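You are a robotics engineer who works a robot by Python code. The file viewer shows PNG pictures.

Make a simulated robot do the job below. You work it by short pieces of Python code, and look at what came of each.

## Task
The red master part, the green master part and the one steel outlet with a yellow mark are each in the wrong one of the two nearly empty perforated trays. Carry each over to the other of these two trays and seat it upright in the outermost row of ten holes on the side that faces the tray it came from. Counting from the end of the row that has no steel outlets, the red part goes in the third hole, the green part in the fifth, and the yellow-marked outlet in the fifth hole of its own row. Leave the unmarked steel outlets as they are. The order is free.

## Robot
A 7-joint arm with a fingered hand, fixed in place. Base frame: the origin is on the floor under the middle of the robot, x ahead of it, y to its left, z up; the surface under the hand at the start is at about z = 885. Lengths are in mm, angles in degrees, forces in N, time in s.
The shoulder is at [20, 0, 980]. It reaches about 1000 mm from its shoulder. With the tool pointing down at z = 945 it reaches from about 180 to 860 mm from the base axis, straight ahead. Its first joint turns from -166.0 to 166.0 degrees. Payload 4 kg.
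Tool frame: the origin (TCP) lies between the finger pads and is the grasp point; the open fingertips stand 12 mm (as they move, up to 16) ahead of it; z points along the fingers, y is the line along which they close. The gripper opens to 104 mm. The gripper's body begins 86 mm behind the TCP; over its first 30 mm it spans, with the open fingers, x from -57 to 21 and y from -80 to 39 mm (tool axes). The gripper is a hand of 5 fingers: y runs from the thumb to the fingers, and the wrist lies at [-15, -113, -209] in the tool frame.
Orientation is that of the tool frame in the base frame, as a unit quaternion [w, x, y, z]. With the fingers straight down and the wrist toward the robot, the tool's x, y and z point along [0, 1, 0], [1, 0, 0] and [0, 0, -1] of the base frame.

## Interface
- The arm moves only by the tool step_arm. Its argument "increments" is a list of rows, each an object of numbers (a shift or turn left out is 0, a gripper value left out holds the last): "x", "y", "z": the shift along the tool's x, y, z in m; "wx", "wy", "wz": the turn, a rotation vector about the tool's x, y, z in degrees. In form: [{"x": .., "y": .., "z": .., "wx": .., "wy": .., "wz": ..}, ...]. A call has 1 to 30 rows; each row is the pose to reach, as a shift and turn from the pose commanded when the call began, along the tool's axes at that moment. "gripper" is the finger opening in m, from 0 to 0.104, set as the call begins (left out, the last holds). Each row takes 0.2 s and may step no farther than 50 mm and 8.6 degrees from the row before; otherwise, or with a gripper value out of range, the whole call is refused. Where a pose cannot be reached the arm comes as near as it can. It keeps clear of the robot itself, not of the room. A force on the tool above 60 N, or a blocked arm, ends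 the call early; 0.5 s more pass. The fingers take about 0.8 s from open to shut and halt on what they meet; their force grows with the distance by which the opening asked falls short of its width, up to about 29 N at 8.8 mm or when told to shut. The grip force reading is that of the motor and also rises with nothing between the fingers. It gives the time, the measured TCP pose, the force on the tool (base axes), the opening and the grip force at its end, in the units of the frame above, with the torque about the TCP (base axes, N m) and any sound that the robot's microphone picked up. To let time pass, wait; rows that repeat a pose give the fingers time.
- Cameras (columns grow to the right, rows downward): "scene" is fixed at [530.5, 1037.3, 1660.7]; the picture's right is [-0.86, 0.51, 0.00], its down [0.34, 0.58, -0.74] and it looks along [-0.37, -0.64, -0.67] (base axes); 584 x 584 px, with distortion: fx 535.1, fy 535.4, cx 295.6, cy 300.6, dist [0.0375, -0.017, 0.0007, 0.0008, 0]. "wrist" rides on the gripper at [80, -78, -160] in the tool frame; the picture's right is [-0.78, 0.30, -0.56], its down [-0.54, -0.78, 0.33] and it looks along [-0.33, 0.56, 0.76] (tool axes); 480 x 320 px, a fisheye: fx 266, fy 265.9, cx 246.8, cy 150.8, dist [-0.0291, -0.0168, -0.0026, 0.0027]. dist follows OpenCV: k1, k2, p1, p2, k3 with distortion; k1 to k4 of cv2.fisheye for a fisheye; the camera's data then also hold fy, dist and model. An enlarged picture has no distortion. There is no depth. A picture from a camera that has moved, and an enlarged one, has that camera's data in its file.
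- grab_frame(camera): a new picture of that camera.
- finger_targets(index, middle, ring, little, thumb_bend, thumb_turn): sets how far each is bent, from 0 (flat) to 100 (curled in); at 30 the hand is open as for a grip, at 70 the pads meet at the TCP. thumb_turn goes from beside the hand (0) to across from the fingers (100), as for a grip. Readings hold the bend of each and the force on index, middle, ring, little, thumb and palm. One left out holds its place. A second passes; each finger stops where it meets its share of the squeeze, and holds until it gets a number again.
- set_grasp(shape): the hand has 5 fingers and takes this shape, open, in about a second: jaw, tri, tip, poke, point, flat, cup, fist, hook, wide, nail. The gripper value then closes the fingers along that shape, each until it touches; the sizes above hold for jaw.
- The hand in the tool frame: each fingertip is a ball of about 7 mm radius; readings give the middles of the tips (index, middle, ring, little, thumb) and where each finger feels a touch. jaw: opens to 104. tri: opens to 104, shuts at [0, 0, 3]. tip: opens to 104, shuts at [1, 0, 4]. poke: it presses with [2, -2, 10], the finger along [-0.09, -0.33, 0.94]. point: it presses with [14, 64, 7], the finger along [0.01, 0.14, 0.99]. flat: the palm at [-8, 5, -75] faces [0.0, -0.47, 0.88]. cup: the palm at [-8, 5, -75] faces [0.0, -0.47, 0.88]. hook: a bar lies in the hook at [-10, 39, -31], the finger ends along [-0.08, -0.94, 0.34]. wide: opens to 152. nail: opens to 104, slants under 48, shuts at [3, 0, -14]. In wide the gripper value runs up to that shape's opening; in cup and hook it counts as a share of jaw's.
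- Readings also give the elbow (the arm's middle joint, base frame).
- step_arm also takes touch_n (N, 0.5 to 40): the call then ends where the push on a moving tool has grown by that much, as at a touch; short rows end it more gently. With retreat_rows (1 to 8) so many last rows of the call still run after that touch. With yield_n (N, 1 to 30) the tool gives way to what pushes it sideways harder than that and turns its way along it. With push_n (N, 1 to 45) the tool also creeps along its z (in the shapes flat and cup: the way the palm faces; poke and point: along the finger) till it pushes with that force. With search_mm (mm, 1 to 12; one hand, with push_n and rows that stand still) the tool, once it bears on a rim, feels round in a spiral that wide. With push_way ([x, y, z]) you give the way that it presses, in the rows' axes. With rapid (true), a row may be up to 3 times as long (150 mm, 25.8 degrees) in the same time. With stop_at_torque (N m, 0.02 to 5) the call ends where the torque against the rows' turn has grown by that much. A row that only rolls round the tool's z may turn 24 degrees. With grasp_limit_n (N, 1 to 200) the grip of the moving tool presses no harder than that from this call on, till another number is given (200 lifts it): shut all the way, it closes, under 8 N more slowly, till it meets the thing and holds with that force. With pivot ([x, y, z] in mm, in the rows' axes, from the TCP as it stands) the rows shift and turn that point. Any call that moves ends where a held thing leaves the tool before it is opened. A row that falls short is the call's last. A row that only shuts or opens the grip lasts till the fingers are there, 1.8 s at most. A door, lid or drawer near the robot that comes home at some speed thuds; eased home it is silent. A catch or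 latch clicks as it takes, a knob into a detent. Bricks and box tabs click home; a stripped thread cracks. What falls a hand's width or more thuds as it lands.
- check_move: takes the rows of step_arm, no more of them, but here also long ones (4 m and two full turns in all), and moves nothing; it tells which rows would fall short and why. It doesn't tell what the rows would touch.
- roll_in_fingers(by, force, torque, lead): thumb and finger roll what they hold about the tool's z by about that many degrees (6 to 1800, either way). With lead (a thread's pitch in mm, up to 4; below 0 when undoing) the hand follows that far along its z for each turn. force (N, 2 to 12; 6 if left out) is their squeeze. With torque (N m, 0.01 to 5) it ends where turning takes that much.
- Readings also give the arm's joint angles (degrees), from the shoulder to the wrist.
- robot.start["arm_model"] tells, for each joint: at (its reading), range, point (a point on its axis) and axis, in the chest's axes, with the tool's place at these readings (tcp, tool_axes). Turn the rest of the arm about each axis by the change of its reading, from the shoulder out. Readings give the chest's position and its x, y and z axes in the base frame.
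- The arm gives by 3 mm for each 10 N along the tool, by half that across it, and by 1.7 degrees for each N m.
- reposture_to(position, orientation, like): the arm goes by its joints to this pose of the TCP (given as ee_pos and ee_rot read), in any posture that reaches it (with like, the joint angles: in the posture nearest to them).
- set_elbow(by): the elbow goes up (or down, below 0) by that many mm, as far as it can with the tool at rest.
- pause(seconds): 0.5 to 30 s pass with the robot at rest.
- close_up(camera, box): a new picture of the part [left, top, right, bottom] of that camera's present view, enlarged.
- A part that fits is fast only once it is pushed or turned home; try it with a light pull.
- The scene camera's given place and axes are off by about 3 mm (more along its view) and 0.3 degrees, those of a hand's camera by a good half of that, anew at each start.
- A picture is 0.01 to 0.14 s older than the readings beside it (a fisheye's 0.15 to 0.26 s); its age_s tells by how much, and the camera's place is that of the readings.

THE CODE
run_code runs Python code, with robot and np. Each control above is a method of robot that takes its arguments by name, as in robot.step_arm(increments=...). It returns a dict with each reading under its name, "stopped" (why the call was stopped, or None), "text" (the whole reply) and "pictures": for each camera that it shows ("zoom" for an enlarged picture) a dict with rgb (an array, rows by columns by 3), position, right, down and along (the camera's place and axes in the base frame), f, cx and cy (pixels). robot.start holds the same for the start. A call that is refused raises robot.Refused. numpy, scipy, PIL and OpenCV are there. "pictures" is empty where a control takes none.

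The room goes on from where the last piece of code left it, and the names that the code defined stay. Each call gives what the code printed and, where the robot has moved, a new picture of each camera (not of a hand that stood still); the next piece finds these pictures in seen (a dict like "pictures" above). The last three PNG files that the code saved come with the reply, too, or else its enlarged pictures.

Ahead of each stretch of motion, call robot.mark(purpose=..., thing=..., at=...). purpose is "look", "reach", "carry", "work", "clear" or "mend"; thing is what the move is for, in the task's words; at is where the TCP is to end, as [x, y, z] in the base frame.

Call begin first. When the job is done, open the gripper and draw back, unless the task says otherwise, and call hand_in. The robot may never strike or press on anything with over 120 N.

Request:
begin()

```text
The code runs in /workdir/runs/start0.
time_s: 0.0
ee_pos: [286.4, 325.0, 1232.9]
ee_rot: [0.001, 0.707, 0.708, -0.001]
contact_force: [0.2, -0.3, -0.8]
ft_torque: [-0.02, 0.03, 0.03]
finger_gap: 103.8
gripper_force: 0.1
shape: jaw
bend: [30.0, 30.0, 30.0, 30.0, 30.0, 97.0]
finger forces: [0.0, 0.0, 0.1, 0.0, 0.1, 0.1]
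fingertips: [[6.2, 57.8, 2.8], [-10.6, 58.8, 3.8], [-27.3, 58.4, 0.3], [-43.1, 56.6, -19.0], [-0.1, -59.4, 1.8]]
joint angles: [31.9, -23.5, 65.9, 81.4, -0.5, 78.0, 38.0]
elbow: [-112.6, 78.9, 1327.8]
chest position: [-0.7, 0.7, 979.2]
chest axes: [[1.0, 0.0, 0.0], [0.0, 1.0, 0.0], [0.0, 0.0, 1.0]]
at 0 s; pictures: scene, wrist
```

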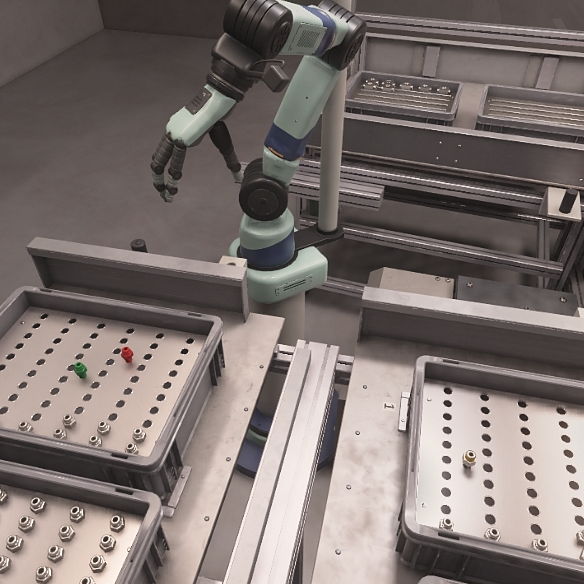

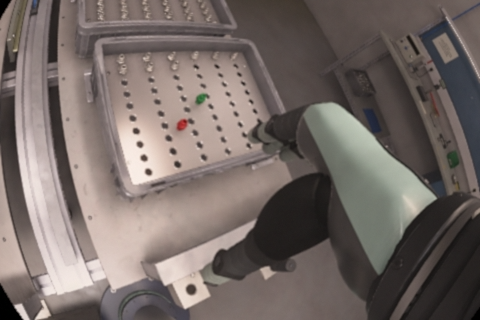

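```python
import numpy as np, cv2, json
from PIL import Image
S=robot.start
print(S.keys())
for k,v in S.items():
    if k not in('pictures','text'): print(k,v)
for c,p in S['pictures'].items():
    print(c,{k:(v if k!='rgb' else v.shape) for k,v in p.items()})
r1=robot.close_up(camera='scene',box=[0,270,240,510])
r2=robot.close_up(camera='scene',box=[384,340,584,584])
for r in (r1,r2):
    for c,p in r['pictures'].items():
        print(c,{k:(v if k!='rgb' else v.shape) for k,v in p.items()})
```

```text
dict_keys(['stopped', 'text', 'time_s', 'ee_pos', 'ee_rot', 'contact_force', 'ft_torque', 'finger_gap', 'gripper_force', 'shape', 'bend', 'finger forces', 'fingertips', 'joint angles', 'elbow', 'chest position', 'chest axes', 'pictures', 'arm_model'])
stopped None
time_s 0.0
ee_pos [286.4, 325.0, 1232.9]
ee_rot [0.001, 0.707, 0.708, -0.001]
contact_force [0.2, -0.3, -0.8]
ft_torque [-0.02, 0.03, 0.03]
finger_gap 103.8
gripper_force 0.1
shape jaw
bend [30.0, 30.0, 30.0, 30.0, 30.0, 97.0]
finger forces [0.0, 0.0, 0.1, 0.0, 0.1, 0.1]
fingertips [[6.2, 57.8, 2.8], [-10.6, 58.8, 3.8], [-27.3, 58.4, 0.3], [-43.1, 56.6, -19.0], [-0.1, -59.4, 1.8]]
joint angles [31.9, -23.5, 65.9, 81.4, -0.5, 78.0, 38.0]
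elbow [-112.6, 78.9, 1327.8]
chest position [-0.7, 0.7, 979.2]
chest axes [[1.0, 0.0, 0.0], [0.0, 1.0, 0.0], [0.0, 0.0, 1.0]]
arm_model {'at': [31.87, -23.47, 65.93, 81.37, -0.48, 78.01, 38.02], 'range': [[-164.0, 164.0], [-84.0, 118.0], [-147.0, 147.0], [2.0, 152.0], [-164.0, 164.0], [-115.0, 115.0], [-172.0, 172.0]], 'point': [[20.0, 0.0, -190.0], [20.0, 0.0, 0.0], [-18.6, 24.0, 104.6], [-108.5, 79.9, 348.6], [-18.5, 153.2, 384.8], [172.7, 309.0, 461.9], [214.8, 309.0, 406.0]], 'axis': [[0.0, 0.0, -1.0], [0.528, 0.8493, 0.0], [-0.3382, 0.2103, 0.9173], [-0.4959, 0.7886, -0.3636], [0.74, 0.6029, 0.2982], [-0.4921, 0.7876, -0.3709], [0.6022, 0.0003, -0.7984]], 'slides': [False, False, False, False, False, False, False], 'tcp': [286.3, 324.0, 252.7], 'tool_axes': [[-0.0004, 1.0, 0.0], [1.0, 0.0004, 0.0005], [0.0005, 0.0, -1.0]]}
scene {'position': array([ 530.5, 1037.3, 1660.7]), 'right': array([-0.8628,  0.5055,  0.    ]), 'down': array([ 0.3401,  0.5804, -0.7399]), 'along': array([-0.3741, -0.6384, -0.6727]), 'f': 535.1, 'cx': 295.6, 'cy': 300.6, 'fy': 535.4, 'dist': array([ 0.0375, -0.017 ,  0.0007,  0.0008,  0.    ]), 'model': 'radial', 'age_s': 0.089, 'rgb': (584, 584, 3)}
wrist {'position': array([ 208.1,  403.7, 1392.8]), 'right': array([ 0.2944, -0.7771,  0.5563]), 'down': array([-0.777 , -0.5336, -0.3341]), 'along': array([ 0.5564, -0.3339, -0.7609]), 'f': 266.0, 'cx': 246.8, 'cy': 150.8, 'fy': 265.9, 'dist': array([-0.0291, -0.0168, -0.0026,  0.0027]), 'model': 'fisheye', 'age_s': 0.197, 'rgb': (320, 480, 3)}
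zoom {'position': array([ 530.5, 1037.3, 1660.7]), 'right': array([-0.8628,  0.5055,  0.    ]), 'down': array([ 0.3401,  0.5804, -0.7399]), 'along': array([-0.3741, -0.6384, -0.6727]), 'f': 1309.7, 'cx': 718.4, 'cy': 74.7, 'age_s': 0.089, 'rgb': (584, 584, 3)}
zoom {'position': array([ 530.5, 1037.3, 1660.7]), 'right': array([-0.8628,  0.5055,  0.    ]), 'down': array([ 0.3401,  0.5804, -0.7399]), 'along': array([-0.3741, -0.6384, -0.6727]), 'f': 1295.1, 'cx': -138.2, 'cy': -94.1, 'age_s': 0.089, 'rgb': (584, 584, 3)}
at 0 s; pictures: 002_zoom.png, 003_zoom.png
```

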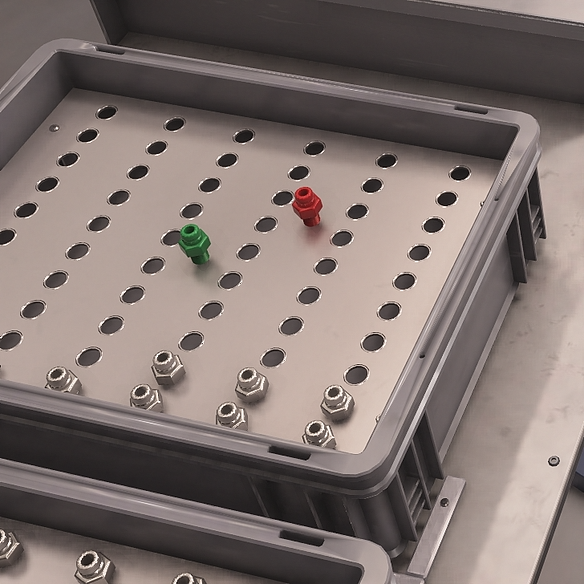

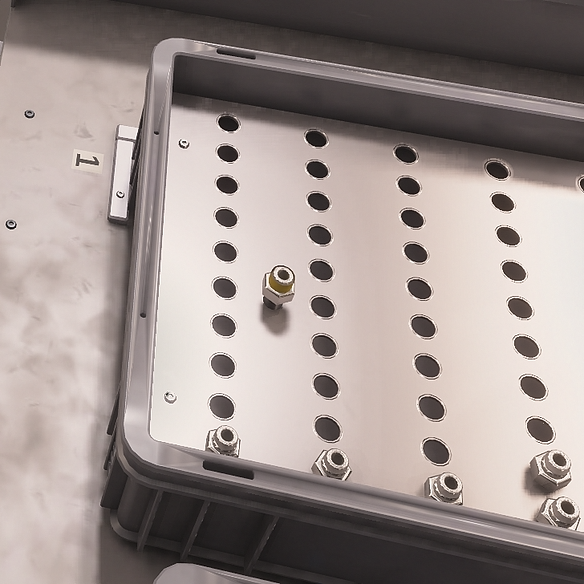

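```python
Z={}
Z['A']=r1['pictures']['zoom']; Z['B']=r2['pictures']['zoom']
Z['rg']=robot.close_up(camera='scene',box=[55,315,152,412])['pictures']['zoom']
Z['y']=robot.close_up(camera='scene',box=[425,410,522,507])['pictures']['zoom']
Z['w']=robot.close_up(camera='wrist',box=[80,20,300,220])['pictures']['zoom']
for k in Z: print(k,{a:(v if a!='rgb' else v.shape) for a,v in Z[k].items()})
```

```text
A {'position': array([ 530.5, 1037.3, 1660.7]), 'right': array([-0.8628,  0.5055,  0.    ]), 'down': array([ 0.3401,  0.5804, -0.7399]), 'along': array([-0.3741, -0.6384, -0.6727]), 'f': 1309.7, 'cx': 718.4, 'cy': 74.7, 'age_s': 0.089, 'rgb': (584, 584, 3)}
B {'position': array([ 530.5, 1037.3, 1660.7]), 'right': array([-0.8628,  0.5055,  0.    ]), 'down': array([ 0.3401,  0.5804, -0.7399]), 'along': array([-0.3741, -0.6384, -0.6727]), 'f': 1295.1, 'cx': -138.2, 'cy': -94.1, 'age_s': 0.089, 'rgb': (584, 584, 3)}
rg {'position': array([ 530.5, 1037.3, 1660.7]), 'right': array([-0.8628,  0.5055,  0.    ]), 'down': array([ 0.3401,  0.5804, -0.7399]), 'along': array([-0.3741, -0.6384, -0.6727]), 'f': 3233.9, 'cx': 1447.3, 'cy': -86.3, 'age_s': 0.089, 'rgb': (584, 584, 3)}
y {'position': array([ 530.5, 1037.3, 1660.7]), 'right': array([-0.8628,  0.5055,  0.    ]), 'down': array([ 0.3401,  0.5804, -0.7399]), 'along': array([-0.3741, -0.6384, -0.6727]), 'f': 3247.6, 'cx': -778.9, 'cy': -657.7, 'age_s': 0.089, 'rgb': (584, 584, 3)}
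w {'position': array([ 208.1,  403.7, 1392.8]), 'right': array([ 0.2944, -0.7771,  0.5563]), 'down': array([-0.777 , -0.5336, -0.3341]), 'along': array([ 0.5564, -0.3339, -0.7609]), 'f': 450.5, 'cx': 379.0, 'cy': 317.2, 'age_s': 0.197, 'rgb': (480, 480, 3)}
at 0 s; pictures: 004_zoom.png, 005_zoom.png, 006_zoom.png
```

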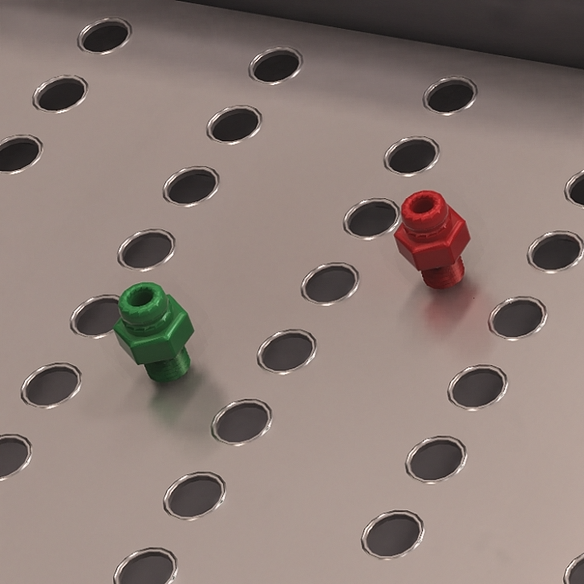

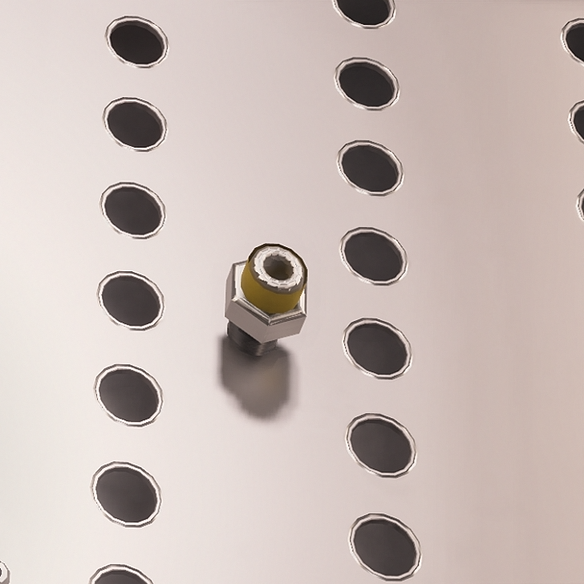

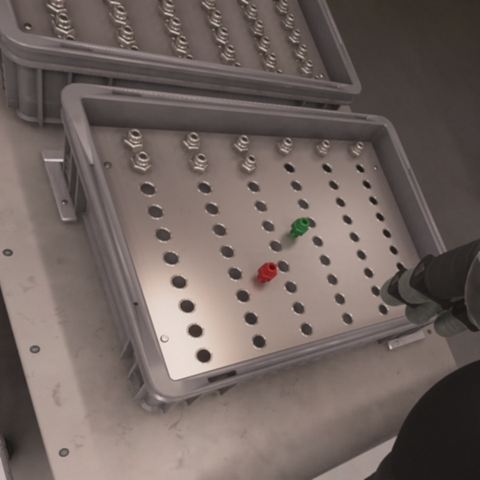

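```python
def camR(p):
    R=np.array([p['right'],p['down'],p['along']],float)
    U,_,Vt=np.linalg.svd(R); return U@Vt
def ray(p,u,v):
    R=camR(p)
    if 'dist' in p:
        K=np.array([[p['f'],0,p['cx']],[0,p['fy'],p['cy']],[0,0,1.]])
        pt=np.array([[[u,v]]],float)
        if p['model']=='fisheye': q=cv2.fisheye.undistortPoints(pt,K,np.array(p['dist']))[0,0]
        else: q=cv2.undistortPoints(pt,K,np.array(p['dist']))[0,0]
        d=np.array([q[0],q[1],1])
    else: d=np.array([(u-p['cx'])/p['f'],(v-p['cy'])/p['f'],1])
    d=R.T@d; return np.array(p['position'],float),d/np.linalg.norm(d)
def proj(p,X):
    X=np.atleast_2d(X).astype(float); c=(X-p['position'])@camR(p).T
    if 'dist' in p:
        K=np.array([[p['f'],0,p['cx']],[0,p['fy'],p['cy']],[0,0,1.]])
        if p['model']=='fisheye': return cv2.fisheye.projectPoints(c[None],np.zeros(3),np.zeros(3),K,np.array(p['dist']))[0][0]
        return cv2.projectPoints(c,np.zeros(3),np.zeros(3),K,np.array(p['dist']))[0][:,0]
    return np.c_[p['f']*c[:,0]/c[:,2]+p['cx'],p['f']*c[:,1]/c[:,2]+p['cy']]
def onz(p,u,v,z):
    o,d=ray(p,u,v); return o+d*(z-o[2])/d[2]
def tri(rays):
    A=np.zeros((3,3));b=np.zeros(3)
    for o,d in rays:
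        M=np.eye(3)-np.outer(d,d);A+=M;b+=M@o
    X=np.linalg.solve(A,b)
    return X,[round(float(np.linalg.norm(np.cross(X-o,d))),2) for o,d in rays]
np.set_printoptions(precision=2,suppress=True,linewidth=160)
for a,b in [((460,173),(204,356)),((356,375),(148,188)),((314,148),(307,329)),((273,357),(205,187)),((386,161),(259,342))]:
    print(tri([ray(Z['A'],*a),ray(Z['w'],*b)]))
print('red top',tri([ray(Z['rg'],424,205),ray(Z['w'],271,268)]))
print('green top',tri([ray(Z['rg'],142,297),ray(Z['w'],305,222)]))
```

```text
(array([363.37, 372.87, 967.47]), [3.77, 3.77])
(array([485.94, 502.9 , 967.01]), [3.68, 3.68])
(array([446.53, 295.49, 968.87]), [3.22, 3.22])
(array([526.83, 463.65, 968.  ]), [3.53, 3.53])
(array([404.96, 333.96, 967.18]), [3.14, 3.14])
red top (array([468.96, 364.14, 996.55]), [2.79, 2.79])
green top (array([545.08, 358.34, 996.95]), [3.17, 3.17])
at 0 s; pictures: none, as the robot has not moved
```

```python
def save(img,name): Image.fromarray(np.ascontiguousarray(img).astype(np.uint8)).save(name)
z0=967
# rough grids
hA=onz(Z['A'],460,173,z0); a1=(onz(Z['A'],356,375,z0)-hA)/7; a2=(onz(Z['A'],106,113,z0)-hA)/5
print(hA,a1,np.linalg.norm(a1),a2,np.linalg.norm(a2),np.degrees(np.arctan2(a1[1],a1[0])),np.degrees(np.arctan2(a2[1],a2[0])))
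hB=onz(Z['B'],228,123,z0); b1=(onz(Z['B'],221,406,z0)-hB)/8; b2=(onz(Z['B'],498,169,z0)-hB)/3
print(hB,b1,np.linalg.norm(b1),b2,np.linalg.norm(b2),np.degrees(np.arctan2(b1[1],b1[0])),np.degrees(np.arctan2(b2[1],b2[0])))
ZS=[]
for box in ([0,295,97,392],[70,305,167,402],[120,320,217,417],[0,360,97,457],[80,375,177,472],[425,375,522,472],[487,385,584,482],[425,450,522,547],[487,465,584,562]):
    ZS.append(robot.close_up(camera='scene',box=box)['pictures']['zoom'])
```

```text
[360.65 375.66 967.  ] [17.52 18.61  0.  ] 25.56117271533549 [ 41.83 -39.08   0.  ] 57.24056134225098 46.736905941659096 -43.05290656995662
[ 42.03 690.63 967.  ] [17.45 18.54  0.  ] 25.455987811553623 [-41.94  39.09   0.  ] 57.33826944359016 46.73825376358659 137.01496143661728
at 0 s; pictures: 013_zoom.png, 014_zoom.png, 015_zoom.png
```

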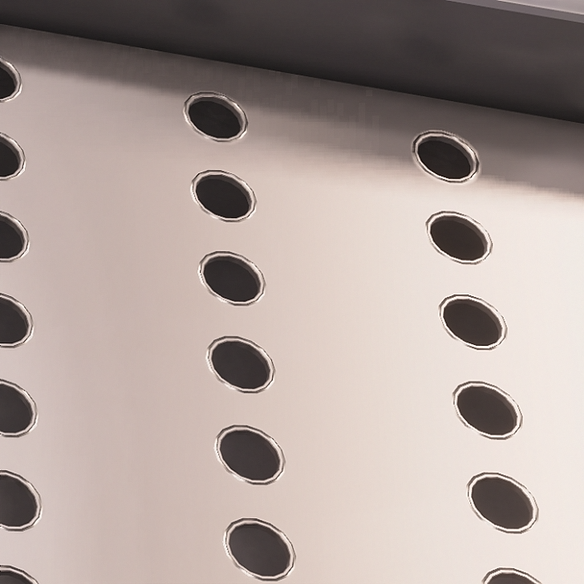

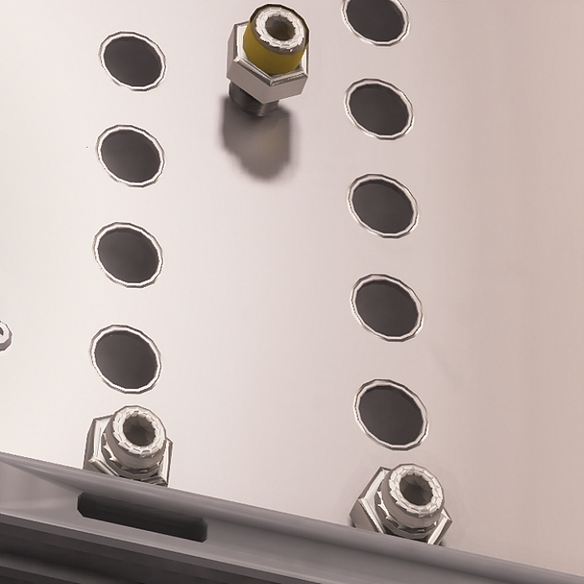

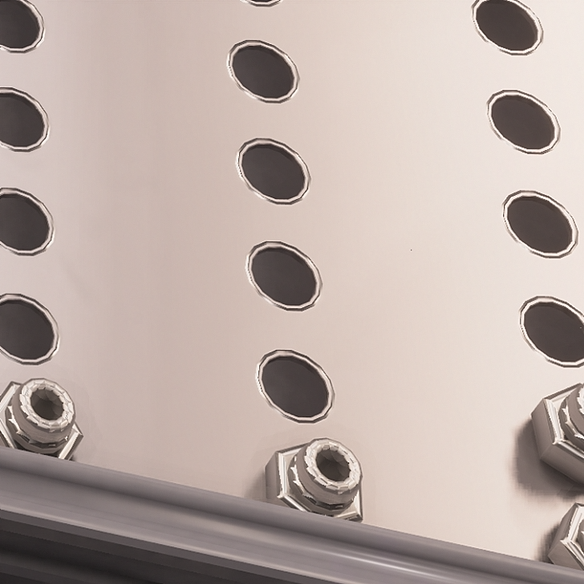

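```python
from scipy import optimize, ndimage
def rect(p,c,half,res,z,ax=np.array([1.,0,0]),ay=np.array([0,1.,0])):
    n=int(round(2*half/res))+1
    g=(np.arange(n)-(n-1)/2)*res
    GX,GY=np.meshgrid(g,g)
    X=np.array([c[0],c[1],z])+GX.reshape(-1,1)*ax-GY.reshape(-1,1)*ay
    uv=proj(p,X).astype(np.float32)
    return cv2.remap(p['rgb'],uv[:,0].reshape(n,n),uv[:,1].reshape(n,n),cv2.INTER_CUBIC),uv
tiles=[]
for p,c in ((Z['y'],hB+4*b1),(Z['y'],hB+2*b1),(Z['rg'],hA+4*a1+2*a2),(ZS[2],hA+4*a1)):
    tiles.append(rect(p,c,12,0.08,z0)[0])
save(np.vstack([np.hstack(tiles[:2]),np.hstack(tiles[2:])]),'t.png')
```

```text
at 0 s; pictures: t.png
```

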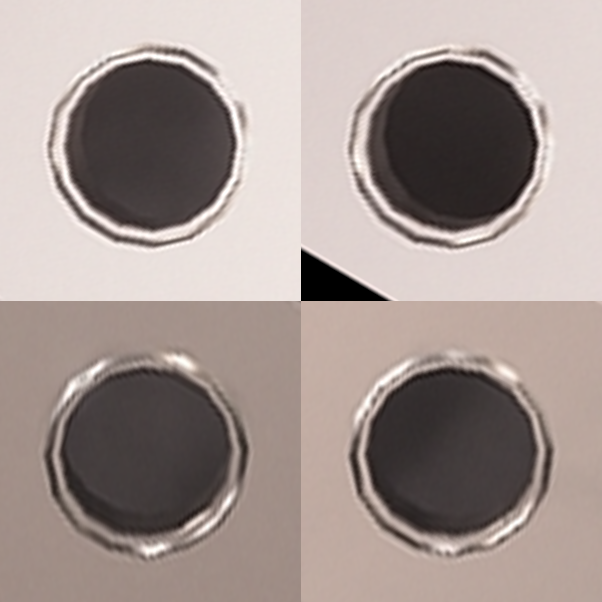

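```python
def findhole(p,c,z,half=12,res=0.15,rmin=5.2,rmax=7.8):
    img,uv=rect(p,c,half,res,z)
    H,W=p['rgb'].shape[:2]
    n=img.shape[0]
    g=(np.arange(n)-(n-1)/2)*res; GX,GY=np.meshgrid(g,g); rr=np.hypot(GX,GY)
    uv=uv.reshape(n,n,2); inside=(uv[...,0]>1)&(uv[...,0]<W-2)&(uv[...,1]>1)&(uv[...,1]<H-2)
    if not inside[rr<half-1].all(): return None
    gr=img.astype(float).mean(2)
    bg=np.median(gr[(rr>half-2.5)&(rr<half-0.5)]); dk=np.percentile(gr[rr<5],50)
    if bg-dk<20: return None
    m=gr<(bg+dk)/2
    m=ndimage.binary_opening(m,np.ones((3,3)),iterations=max(1,int(0.6/res)))
    lab,k=ndimage.label(m); l=lab[n//2,n//2]
    if l==0: return None
    m=ndimage.binary_fill_holes(lab==l)
    cs,_=cv2.findContours(m.astype(np.uint8),cv2.RETR_EXTERNAL,cv2.CHAIN_APPROX_NONE)
    pts=(cs[0][:,0,:]-(n-1)/2)*res
    f=lambda q:np.hypot(pts[:,0]-q[0],pts[:,1]-q[1])-q[2]
    s=optimize.least_squares(f,[0,0,6.5],loss='soft_l1',f_scale=0.2)
    rms=np.sqrt(np.mean(f(s.x)**2))
    if rms>0.45 or not rmin<s.x[2]<rmax: return None
    return np.array([c[0]+s.x[0],c[1]-s.x[1],z]),s.x[2],rms
obsS=[]
for p in ZS+[Z['rg'],Z['y']]:
    for T,(h,e1,e2) in (('A',(hA,a1,a2)),('B',(hB,b1,b2))):
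        for i in range(10):
            for j in range(6):
                c=h+i*e1+j*e2
                uv=proj(p,c)[0]
                if not(20<uv[0]<564 and 20<uv[1]<564): continue
                r=findhole(p,c,z0)
                if r is not None: obsS.append((T,i,j,p,proj(p,r[0])[0],r[0],r[1],r[2]))
for T in 'AB':
    o=[q for q in obsS if q[0]==T]
    M=np.array([[1,q[1],q[2]] for q in o],float); Y=np.array([q[5][:2] for q in o])
    co=np.linalg.lstsq(M,Y,rcond=None)[0]
    print(T,len(o),co,np.linalg.norm(co[1:],axis=1),np.degrees(np.arctan2(co[1:,1],co[1:,0])),np.abs(M@co-Y).max(0),np.mean([q[6] for q in o]))
```

```text
A 80 [[360.92 375.91]
 [ 17.44  18.57]
 [ 41.66 -39.17]] [25.48 57.18] [ 46.8  -43.24] [0.08 0.14] 6.705431284074336
B 45 [[ 42.16 690.93]
 [ 17.42  18.56]
 [-41.58  39.13]] [25.45 57.1 ] [ 46.81 136.74] [0.06 0.1 ] 6.731855775698607
at 0 s; pictures: none, as the robot has not moved
```

```python
from scipy.spatial.transform import Rotation as Rot
def q2R(q): return Rot.from_quat([q[1],q[2],q[3],q[0]]).as_matrix()
GA=np.array([[360.92,375.91,z0],[17.44,18.57,0],[41.66,-39.17,0]])
GB=np.array([[42.16,690.93,z0],[17.42,18.56,0],[-41.58,39.13,0]])
ZW=[robot.close_up(camera='wrist',box=b)['pictures']['zoom'] for b in ([115,50,195,130],[175,45,255,125],[120,110,200,190],[185,100,265,180])]
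off=onz(Z['w'],204,356,z0)-GA[0]; print(off, onz(Z['w'],148,188,z0)-(GA[0]+7*GA[1]), onz(Z['w'],307,329,z0)-(GA[0]+2*GA[2]))
obsW0=[]
for p in ZW:
    for i in range(10):
        for j in range(6):
            c=GA[0]+i*GA[1]+j*GA[2]+off
            uv=proj(p,c)[0]
            if not(10<uv[0]<470 and 10<uv[1]<470): continue
            r=findhole(p,c,z0,rmin=4.5)
            if r is not None: obsW0.append(('A',i,j,p,proj(p,r[0])[0],r[0],r[1],r[2]))
o=obsW0
M=np.array([[1,q[1],q[2]] for q in o],float); Y=np.array([q[5][:2] for q in o])
co=np.linalg.lstsq(M,Y,rcond=None)[0]
print(len(o),co,np.linalg.norm(co[1:],axis=1),np.degrees(np.arctan2(co[1:,1],co[1:,0])),np.abs(M@co-Y).max(0),np.mean([q[6] for q in o]))
```

```text
[ 6.   -5.22  0.  ] [ 6.61 -4.7   0.  ] [ 6.39 -4.8   0.  ]
59 [[366.86 371.34]
 [ 17.37  18.52]
 [ 41.57 -38.95]] [25.39 56.97] [ 46.84 -43.13] [0.15 0.12] 6.589394333082782
at 0 s; pictures: 017_zoom.png, 018_zoom.png, 019_zoom.png
```

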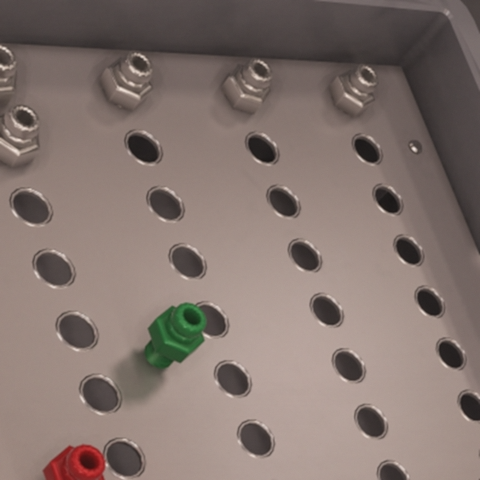

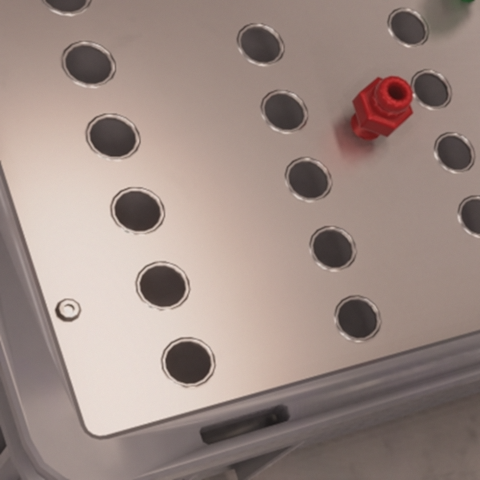

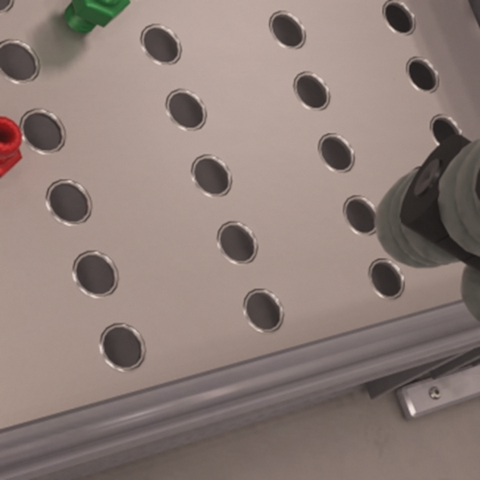

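```python
def norm_obs(p,uv):
    o,d=ray(p,*uv); c=camR(p)@d; return c
VIEWS=[]  # dict(kind,pos,R,obs[(T,i,j,dir)])
def addview(kind,obs):
    p=obs[0][3]
    VIEWS.append(dict(kind=kind,pos=np.array(p['position'],float),R=camR(p),T=np.array([q[0]=='B' for q in obs]),ij=np.array([[q[1],q[2]] for q in obs],float),d=np.array([norm_obs(q[3],q[4]) for q in obs])))
addview('s',obsS); addview('w',obsW0)
def grid(x,T,ij):
    ij=np.atleast_2d(ij).astype(float); T=np.broadcast_to(T,len(ij))
    o=np.where(T[:,None],x[14:16],x[12:14]); yaw=np.radians(np.where(T,x[18],x[17]))
    e1=np.c_[np.cos(yaw),np.sin(yaw)]; e2=np.c_[np.sin(yaw),-np.cos(yaw)]*np.where(T,-1,1)[:,None]
    return np.c_[o+e1*ij[:,:1]*x[19]+e2*ij[:,1:]*x[20],np.full(len(ij),x[16])]
def campose(x,kind,pos,R,k=None):
    a=0 if kind=='s' else 6
    pos2=pos+R.T@x[a:a+3]; R2=Rot.from_rotvec(np.radians(x[a+3:a+6])).as_matrix()@R
    if k is not None and kind=='w':
        e=x[21+6*k:27+6*k]; pos2=pos2+e[:3]; R2=R2@Rot.from_rotvec(np.radians(e[3:])).as_matrix()
    return pos2,R2
def resid(x):
    r=[x[0:3]/np.array([2,2,4.]),x[3:6]/0.25,x[6:9]/np.array([1.2,1.2,2]),x[9:12]/0.15]
    for k,v in enumerate(VIEWS):
        pos,R=campose(x,v['kind'],v['pos'],v['R'],k)
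        c=(grid(x,v['T'],v['ij'])-pos)@R.T; dist=np.linalg.norm(c,axis=1)[:,None]
        r.append(((c/dist-v['d'])*dist/0.3).ravel())
        e=x[21+6*k:27+6*k]; r.append(e/np.array([.4,.4,.4,.08,.08,.08]))
    return np.concatenate(r)
def solve():
    global XS,COV
    x0=np.r_[np.zeros(12),365,373,46,688,967,46.8,46.8,25.4,57,np.zeros(6*len(VIEWS))]
    s=optimize.least_squares(resid,x0,x_scale='jac'); XS=s.x
    COV=np.linalg.inv(s.jac.T@s.jac); sd=np.sqrt(np.diag(COV))
    print('cost',s.cost,len(s.fun)); print('scene',XS[:6],'wrist',XS[6:12],sd[6:12]); print('grid',XS[12:21],'\n sd',sd[12:21]); print(XS[21:].reshape(-1,6))
def fix(p,kind,k=None):
    pos,R=campose(XS,kind,np.array(p['position'],float),camR(p),k)
    q=dict(p); q['position']=pos; q['right'],q['down'],q['along']=R; return q
solve()
prg=fix(Z['rg'],'s'); py=fix(Z['y'],'s'); pw2=fix(ZW[2],'w',1); pw1=fix(ZW[1],'w',1)
print('red top',tri([ray(prg,424,204.5),ray(pw2,396,92)]))
print('green top',tri([ray(prg,142,297),ray(pw1,189.5,318)]))
def crop(p,c,h,s):
    u,v=int(c[0]),int(c[1]); return cv2.resize(p['rgb'][v-h:v+h,u-h:u+h],None,fx=s,fy=s,interpolation=cv2.INTER_CUBIC)
save(np.hstack([crop(prg,(432,240),70,4),crop(prg,(155,332),70,4),crop(py,(266,300),70,4)]),'t.png')
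```

```text
cost 5.914395163847413 576
scene [-3.14  0.12 -0.33  0.01  0.14  0.19] wrist [-0.7   0.49 -2.06 -0.05  0.07  0.11] [1.11 1.18 1.65 0.1  0.09 0.1 ]
grid [365.73 372.76  44.65 687.06 965.25  47.03  47.02  25.53  57.27] 
 sd [1.52 1.54 1.64 1.72 2.67 0.12 0.13 0.13 0.3 ]
[[ 0.    0.   -0.   -0.   -0.   -0.  ]
 [-0.11  0.06  0.   -0.   -0.01 -0.04]]
red top (array([472.35, 364.13, 994.88]), [0.1, 0.1])
green top (array([548.33, 359.2 , 994.64]), [0.19, 0.19])
at 0 s; pictures: t.png
```

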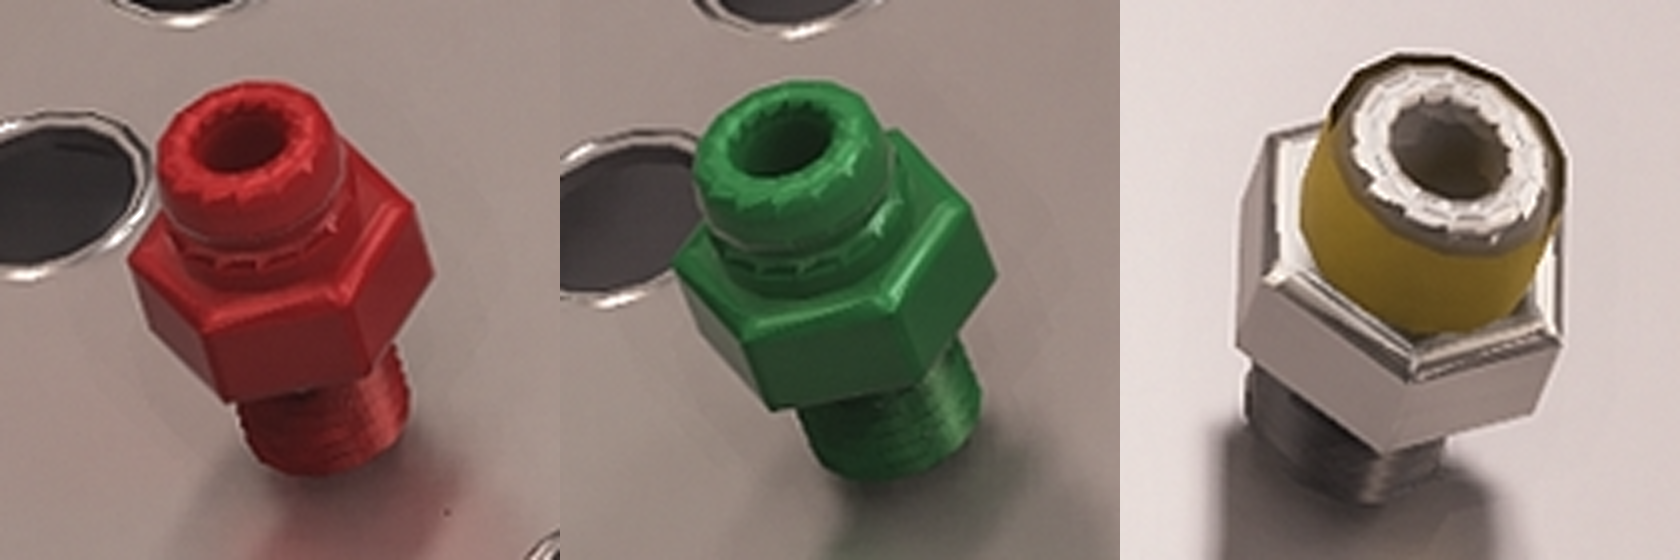

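```python
zp=XS[16]
def c2i(pt,c,h=70,s=4,dx=0): return ((pt[0]-dx+0.5)/s-0.5+c[0]-h,(pt[1]+0.5)/s-0.5+c[1]-h)
def hexpts(c,Rr,yaw,z): 
    a=np.radians(yaw+60*np.arange(6)); return np.c_[c[0]+Rr*np.cos(a),c[1]+Rr*np.sin(a),np.full(6,z)]
def circ(c,r,z,n=48):
    a=np.linspace(0,2*np.pi,n,endpoint=False); return np.c_[c[0]+r*np.cos(a),c[1]+r*np.sin(a),np.full(n,z)]
data={'red':(prg,(432,240),0,(245,140),[(222,402),(372,375),(435,272),(150,332)],[(205,332),(352,305),(415,207),(128,262)]),
'green':(prg,(155,332),560,(790,140),[(766,410),(918,387),(998,273),(698,328)],[(748,340),(897,314),(972,207),(674,264)]),
'yellow':(py,(266,300),1120,(1450,145),[(1391,451),(1535,412),(1236,345)],[(1410,385),(1563,345),(1262,283)])}
PART={}
for k,(p,c,dx,top,bot,up) in data.items():
    t=onz(p,*c2i(top,c,dx=dx),zp+29.5)
    best=None
    for y0 in (0,20,40):
        def f(q):
            r=[]
            for pts,z in ((bot,q[2]),(up,q[3])):
                uv=proj(p,hexpts(q[4:6],q[0],q[1],zp+z))
                for a in pts:
                    d=uv-np.array(c2i(a,c,dx=dx)); r+=list(d[np.argmin(np.linalg.norm(d,axis=1))])
            r+=list(proj(p,[q[4],q[5],zp+29.5])[0]-c2i(top,c,dx=dx))
            return np.array(r)
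        s=optimize.least_squares(f,[11,y0,12,19,t[0],t[1]])
        if best is None or s.cost<best.cost: best=s
    print(k,best.x,best.cost); PART[k]=best.x
def drawpart(img,p,c,q,h=70,s=4):
    for pts in (hexpts(q[4:6],q[0],q[1],zp+q[2]),hexpts(q[4:6],q[0],q[1],zp+q[3]),circ(q[4:6],6.2,zp),circ(q[4:6],7,zp+29.5)):
        uv=(proj(p,pts)-(np.array(c)-h)+0.5)*s-0.5
        cv2.polylines(img,[np.round(uv).astype(np.int32)],True,(0,255,255),1)
    return img
save(np.hstack([drawpart(crop(d[0],d[1],70,4),d[0],d[1],PART[k]) for k,d in data.items()]),'t.png')
pA=fix(Z['A'],'s'); pB=fix(Z['B'],'s'); pw=fix(Z['w'],'w',1)
# rim slots
print(tri([ray(pA,471,108),ray(pw,221,378)]))
save(cv2.resize(Z['w']['rgb'],None,fx=2,fy=2,interpolation=cv2.INTER_CUBIC),'t2.png')
```

```text
red [  9.83 -14.45  12.85  19.99 472.7  363.98] 1.8849021378581403
green [  9.84  44.15  12.93  19.85 548.71 359.  ] 4.976315875997502
yellow [  9.86  45.95  12.35  19.35 112.86 801.76] 1.6137082610658842
(array([ 342.73,  352.69, 1003.15]), [0.89, 0.89])
at 0 s; pictures: t.png, t2.png
```

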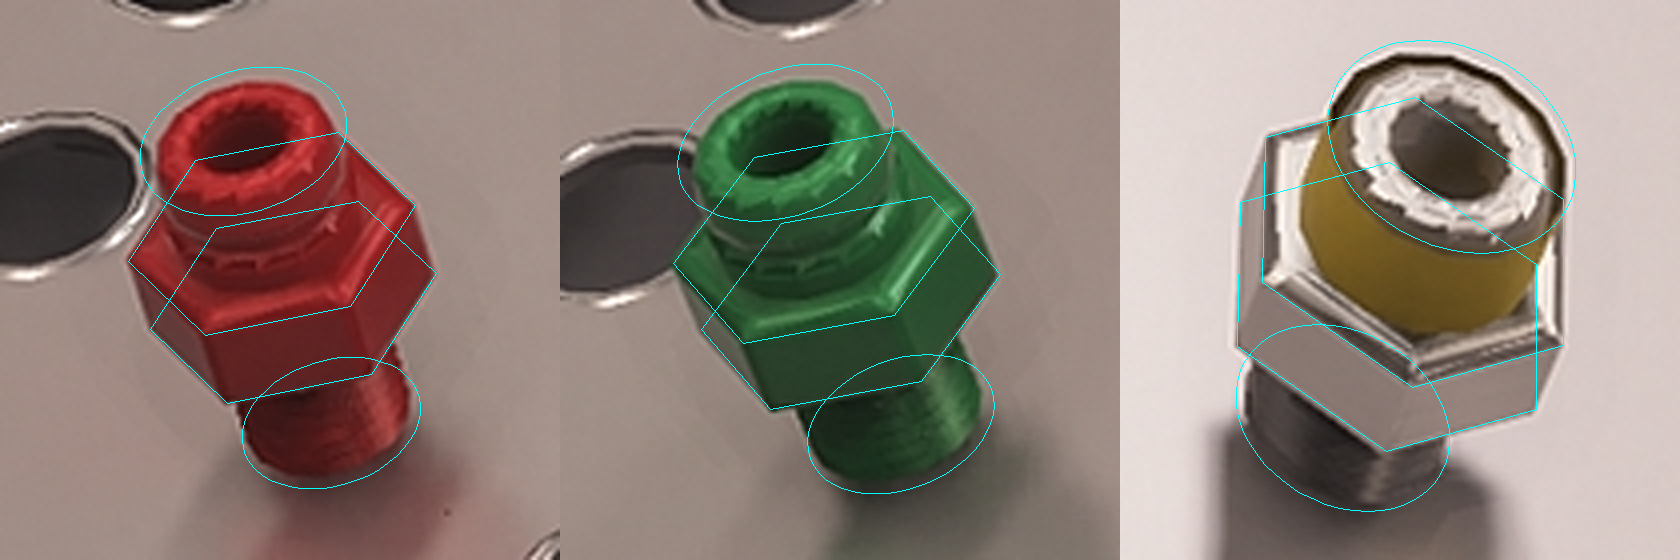

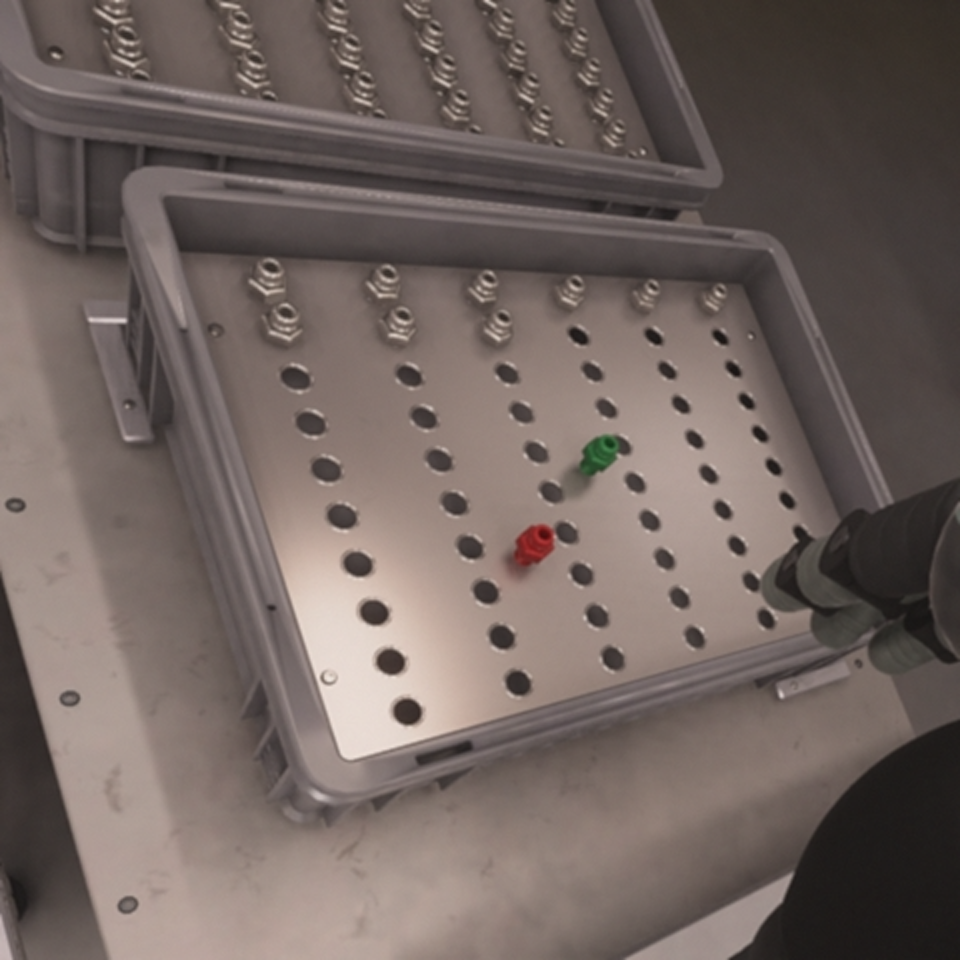

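```python
def hole(T,i,j=0): return grid(XS,np.array([T=='B']),[[i,j]])[0]
yaw=np.radians(XS[17]); E1=np.array([np.cos(yaw),np.sin(yaw),0]); EL=np.array([-np.sin(yaw),np.cos(yaw),0])
def loc(X,T): d=np.array(X)-hole(T,0); return np.array([d@E1,d@EL,d[2]])
zr=1003.2
for n,uv in dict(inner_near=(519,127),inner_a=(480,217),inner_b=(400,385),inner_c=(365,450),outer_a=(500,215),outer_b=(420,385),back_in=(300,82),front_in=(200,422)).items(): print('A',n,loc(onz(pA,*uv,zr),'A'))
for n,uv in dict(inner_a=(171,100),inner_b=(158,280),inner_c=(149,420),outer_b=(135,280),back_in=(400,92),front_in=(400,492)).items(): print('B',n,loc(onz(pB,*uv,zr),'B'))
print('A plate back edge',loc(onz(pA,300,125,zp),'A'),'B',loc(onz(pB,400,128,zp),'B'))
for k,T in (('red','A'),('green','A'),('yellow','B')): print(k,loc([*PART[k][4:6],zp],T))
print(hole('B',2),hole('B',4),hole('A',4))
ps=fix(S['pictures']['scene'],'s')
img,_=rect(ps,(250,550),450,1.0,zr,ax=-EL,ay=E1); save(img,'t.png')
save(cv2.resize(S['pictures']['scene']['rgb'],None,fx=2,fy=2,interpolation=cv2.INTER_CUBIC),'t2.png')
zz=robot.close_up(camera='scene',box=[130,60,290,220])['pictures']['zoom']; save(zz['rgb'],'t3.png')
```

```text
A inner_near [-19.6   42.66  37.95]
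A inner_a [67.32 45.68 37.95]
A inner_b [202.63  46.18  37.95]
A inner_c [247.71  44.11  37.95]
A outer_a [62.67 58.06 37.95]
A outer_b [199.99  57.72  37.95]
A back_in [ -28.54 -131.37   37.95]
A front_in [251.91 -56.4   37.95]
B inner_a [ 20.94 -43.04  37.95]
B inner_b [156.07 -43.73  37.95]
B inner_c [241.15 -43.6   37.95]
B outer_b [159.   -56.58  37.95]
B back_in [-19.08 102.21  37.95]
B front_in [250.98  82.11  37.95]
A plate back edge [ -20.42 -136.2     0.  ] B [-21.74 112.61   0.  ]
red [ 66.49 -84.25   0.  ]
green [ 114.65 -143.26    0.  ]
yellow [130.42  28.27   0.  ]
[ 79.45 724.42 965.25] [114.26 761.78 965.25] [435.34 447.48 965.25]
at 0 s; pictures: t.png, t2.png, t3.png
```

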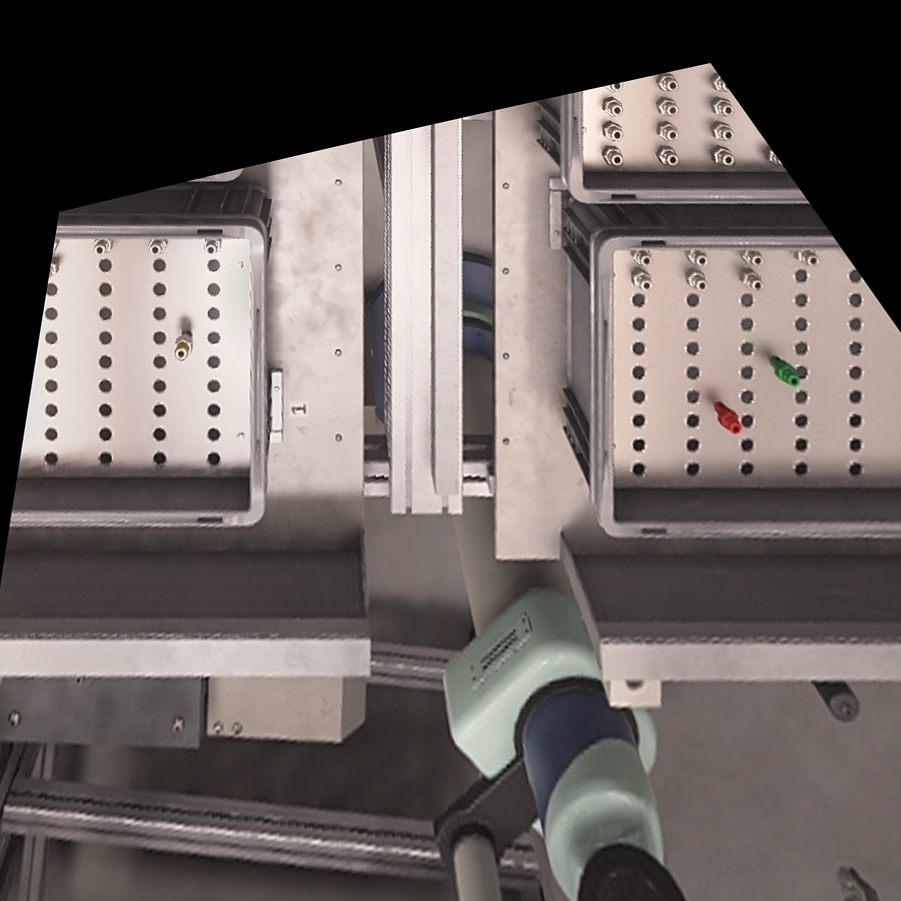

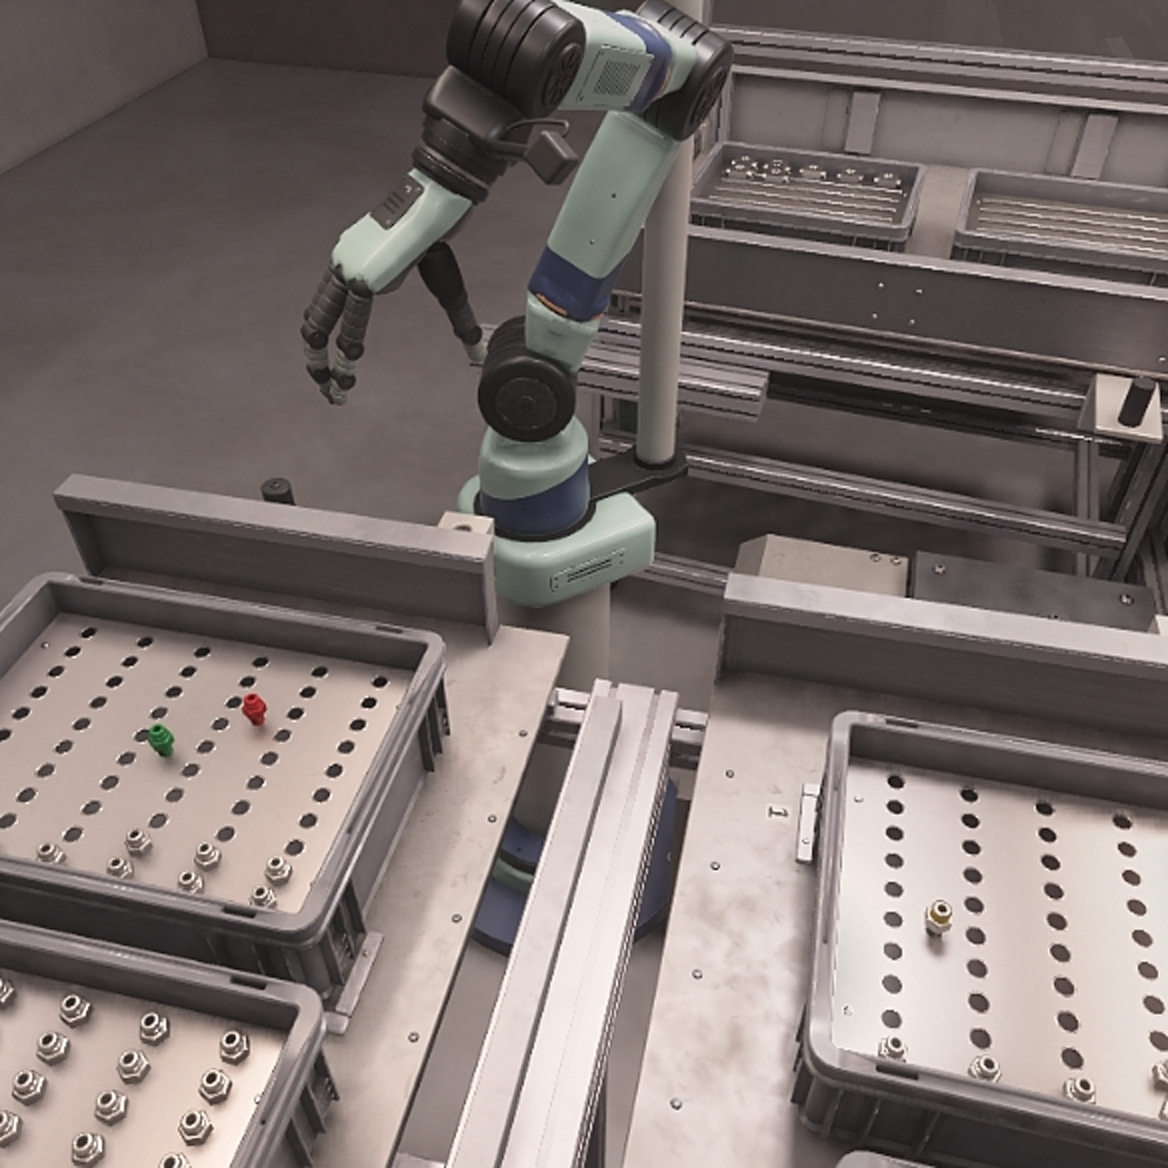

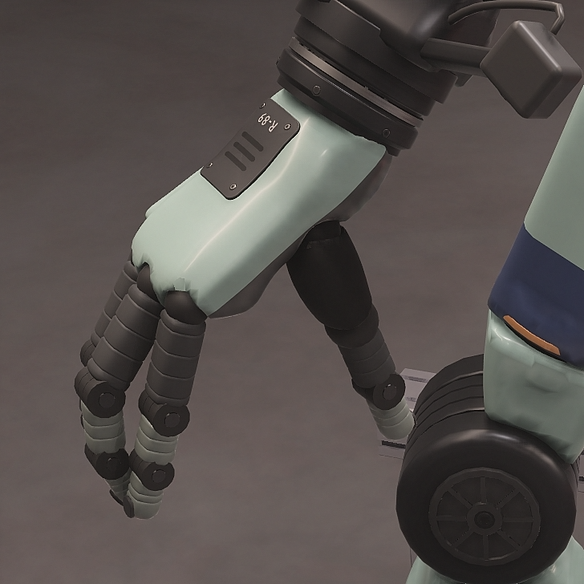

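```python
from scipy.spatial.transform import Slerp
def Rt(yawdeg):
    a=np.radians(yawdeg); y=np.array([np.cos(a),np.sin(a),0]); z=np.array([0,0,-1.]); return np.c_[np.cross(y,z),y,z]
ST={'r':S}
def show(r):
    ST['r']=r
    for k in ('stopped','time_s','ee_pos','ee_rot','contact_force','ft_torque','finger_gap','gripper_force','bend','finger forces','fingertips','joint angles','elbow'): print(k,r.get(k))
    for k in r:
        if k not in S and k!='pictures': print('*',k,r[k])
def cur(): return np.array(ST['r']['ee_pos'],float),q2R(ST['r']['ee_rot'])
robot.mark(purpose='reach',thing='red master part',at=[472.7,364.0,985.5])
r=robot.set_grasp(shape='tri'); show(r)
```

```text
stopped None
time_s 0.9
ee_pos [286.3, 325.0, 1232.9]
ee_rot [0.001, 0.707, 0.708, -0.001]
contact_force [0.5, -0.1, 0.2]
ft_torque [0.02, 0.01, 0.04]
finger_gap 102.3
gripper_force 0.0
bend [31.0, 30.0, 92.0, 92.0, 30.0, 97.0]
finger forces [0.1, 0.1, 0.0, 0.0, 0.0, 0.1]
fingertips [[8.7, 58.1, 2.4], [-8.4, 58.6, 3.6], [-25.0, -8.3, -49.7], [-37.2, -9.4, -56.1], [-0.1, -59.4, 1.8]]
joint angles [31.9, -23.5, 65.9, 81.4, -0.5, 78.0, 38.0]
elbow [-112.6, 78.9, 1327.8]
at 1 s; pictures: scene, wrist
```

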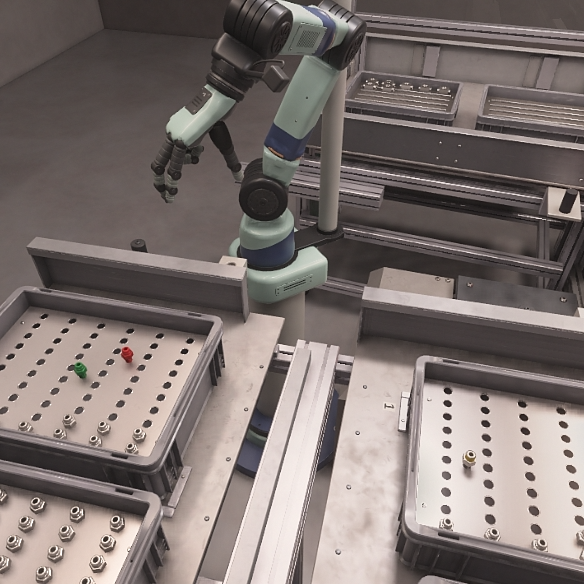

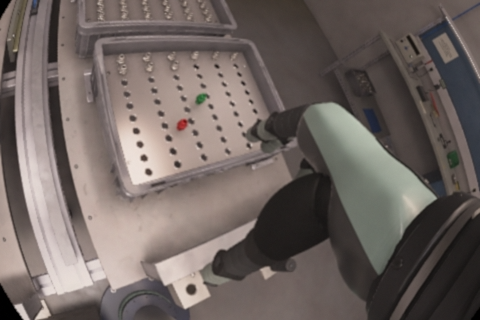

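```python
def rows_from(poses,P0,R0):
    out=[]
    for P,R in poses:
        d=R0.T@(np.array(P)-P0)/1000; w=np.degrees(Rot.from_matrix(R0.T@R).as_rotvec())
        out.append(dict(x=float(d[0]),y=float(d[1]),z=float(d[2]),wx=float(w[0]),wy=float(w[1]),wz=float(w[2])))
    return out
from scipy.special import comb
def path(P0,R0,ctrl,R1,vmax=42,wmax=7,nmin=2,rot=(0,1)):
    C=np.array([P0]+list(ctrl),float); m=len(C)-1
    t=np.linspace(0,1,400); B=sum(comb(m,k)*((t**k*(1-t)**(m-k))[:,None])*C[k] for k in range(m+1))
    L=np.r_[0,np.cumsum(np.linalg.norm(np.diff(B,axis=0),axis=1))]+t*1e-9
    sl=Slerp([0,1],Rot.from_matrix([R0,R1]))
    for n in range(nmin,31):
        u=np.arange(0,n+1)/n; s=u*u*(3-2*u)
        P=np.c_[[np.interp(s*L[-1],L,B[:,k]) for k in range(3)]].T
        sr=np.clip((s-rot[0])/(rot[1]-rot[0]),0,1); Rs=sl(sr)
        dw=np.degrees((Rs[:-1].inv()*Rs[1:]).magnitude()).max()
        if np.linalg.norm(np.diff(P,axis=0),axis=1).max()<=vmax and dw<=wmax: break
    return list(zip(P[1:],Rs.as_matrix()[1:]))
P0,R0=cur()
red=np.r_[PART['red'][4:6],zp]
tgt=red+[0,0,55]
poses=path(P0,R0,[[tgt[0]-20,tgt[1]-4,1140],tgt],Rt(16),rot=(0,.85))
print(len(poses),[np.round(p[0]) for p in poses])
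rows=rows_from(poses,P0,R0)
print(robot.check_move(increments=rows)['text'])
chk=[(tgt,Rt(16)),(red+[0,0,20],Rt(16)),(red+[0,0,100],Rt(16)),(hole('B',2)+[0,0,100],Rt(76)),(hole('B',2)+[0,0,10],Rt(76)),(np.r_[PART['yellow'][4:6],zp+20],Rt(76)),(hole('A',4)+[0,0,100],Rt(16)),(hole('A',4)+[0,0,10],Rt(16))]
print(robot.check_move(increments=rows_from(chk,P0,R0))['text'])
```

```text
11 [array([ 292.,  326., 1230.]), array([ 308.,  330., 1220.]), array([ 332.,  335., 1205.]), array([ 360.,  340., 1185.]), array([ 389.,  347., 1161.]), array([ 417.,  352., 1132.]), array([ 440.,  357., 1102.]), array([ 457.,  361., 1072.]), array([ 467.,  363., 1045.]), array([ 471.,  364., 1027.]), array([ 473.,  364., 1020.])]
every row is in reach
fingertips at the last pose, as now bent (base frame): [[526.0, 388.0, 1017.0], [532.0, 371.0, 1016.0], [472.0, 337.0, 1070.0], [474.0, 325.0, 1076.0], [416.0, 347.0, 1018.0]]
every row is in reach
fingertips at the last pose, as now bent (base frame): [[489.0, 472.0, 973.0], [495.0, 455.0, 972.0], [435.0, 421.0, 1025.0], [437.0, 409.0, 1031.0], [379.0, 431.0, 973.0]]
at 1 s; pictures: scene, wrist
```

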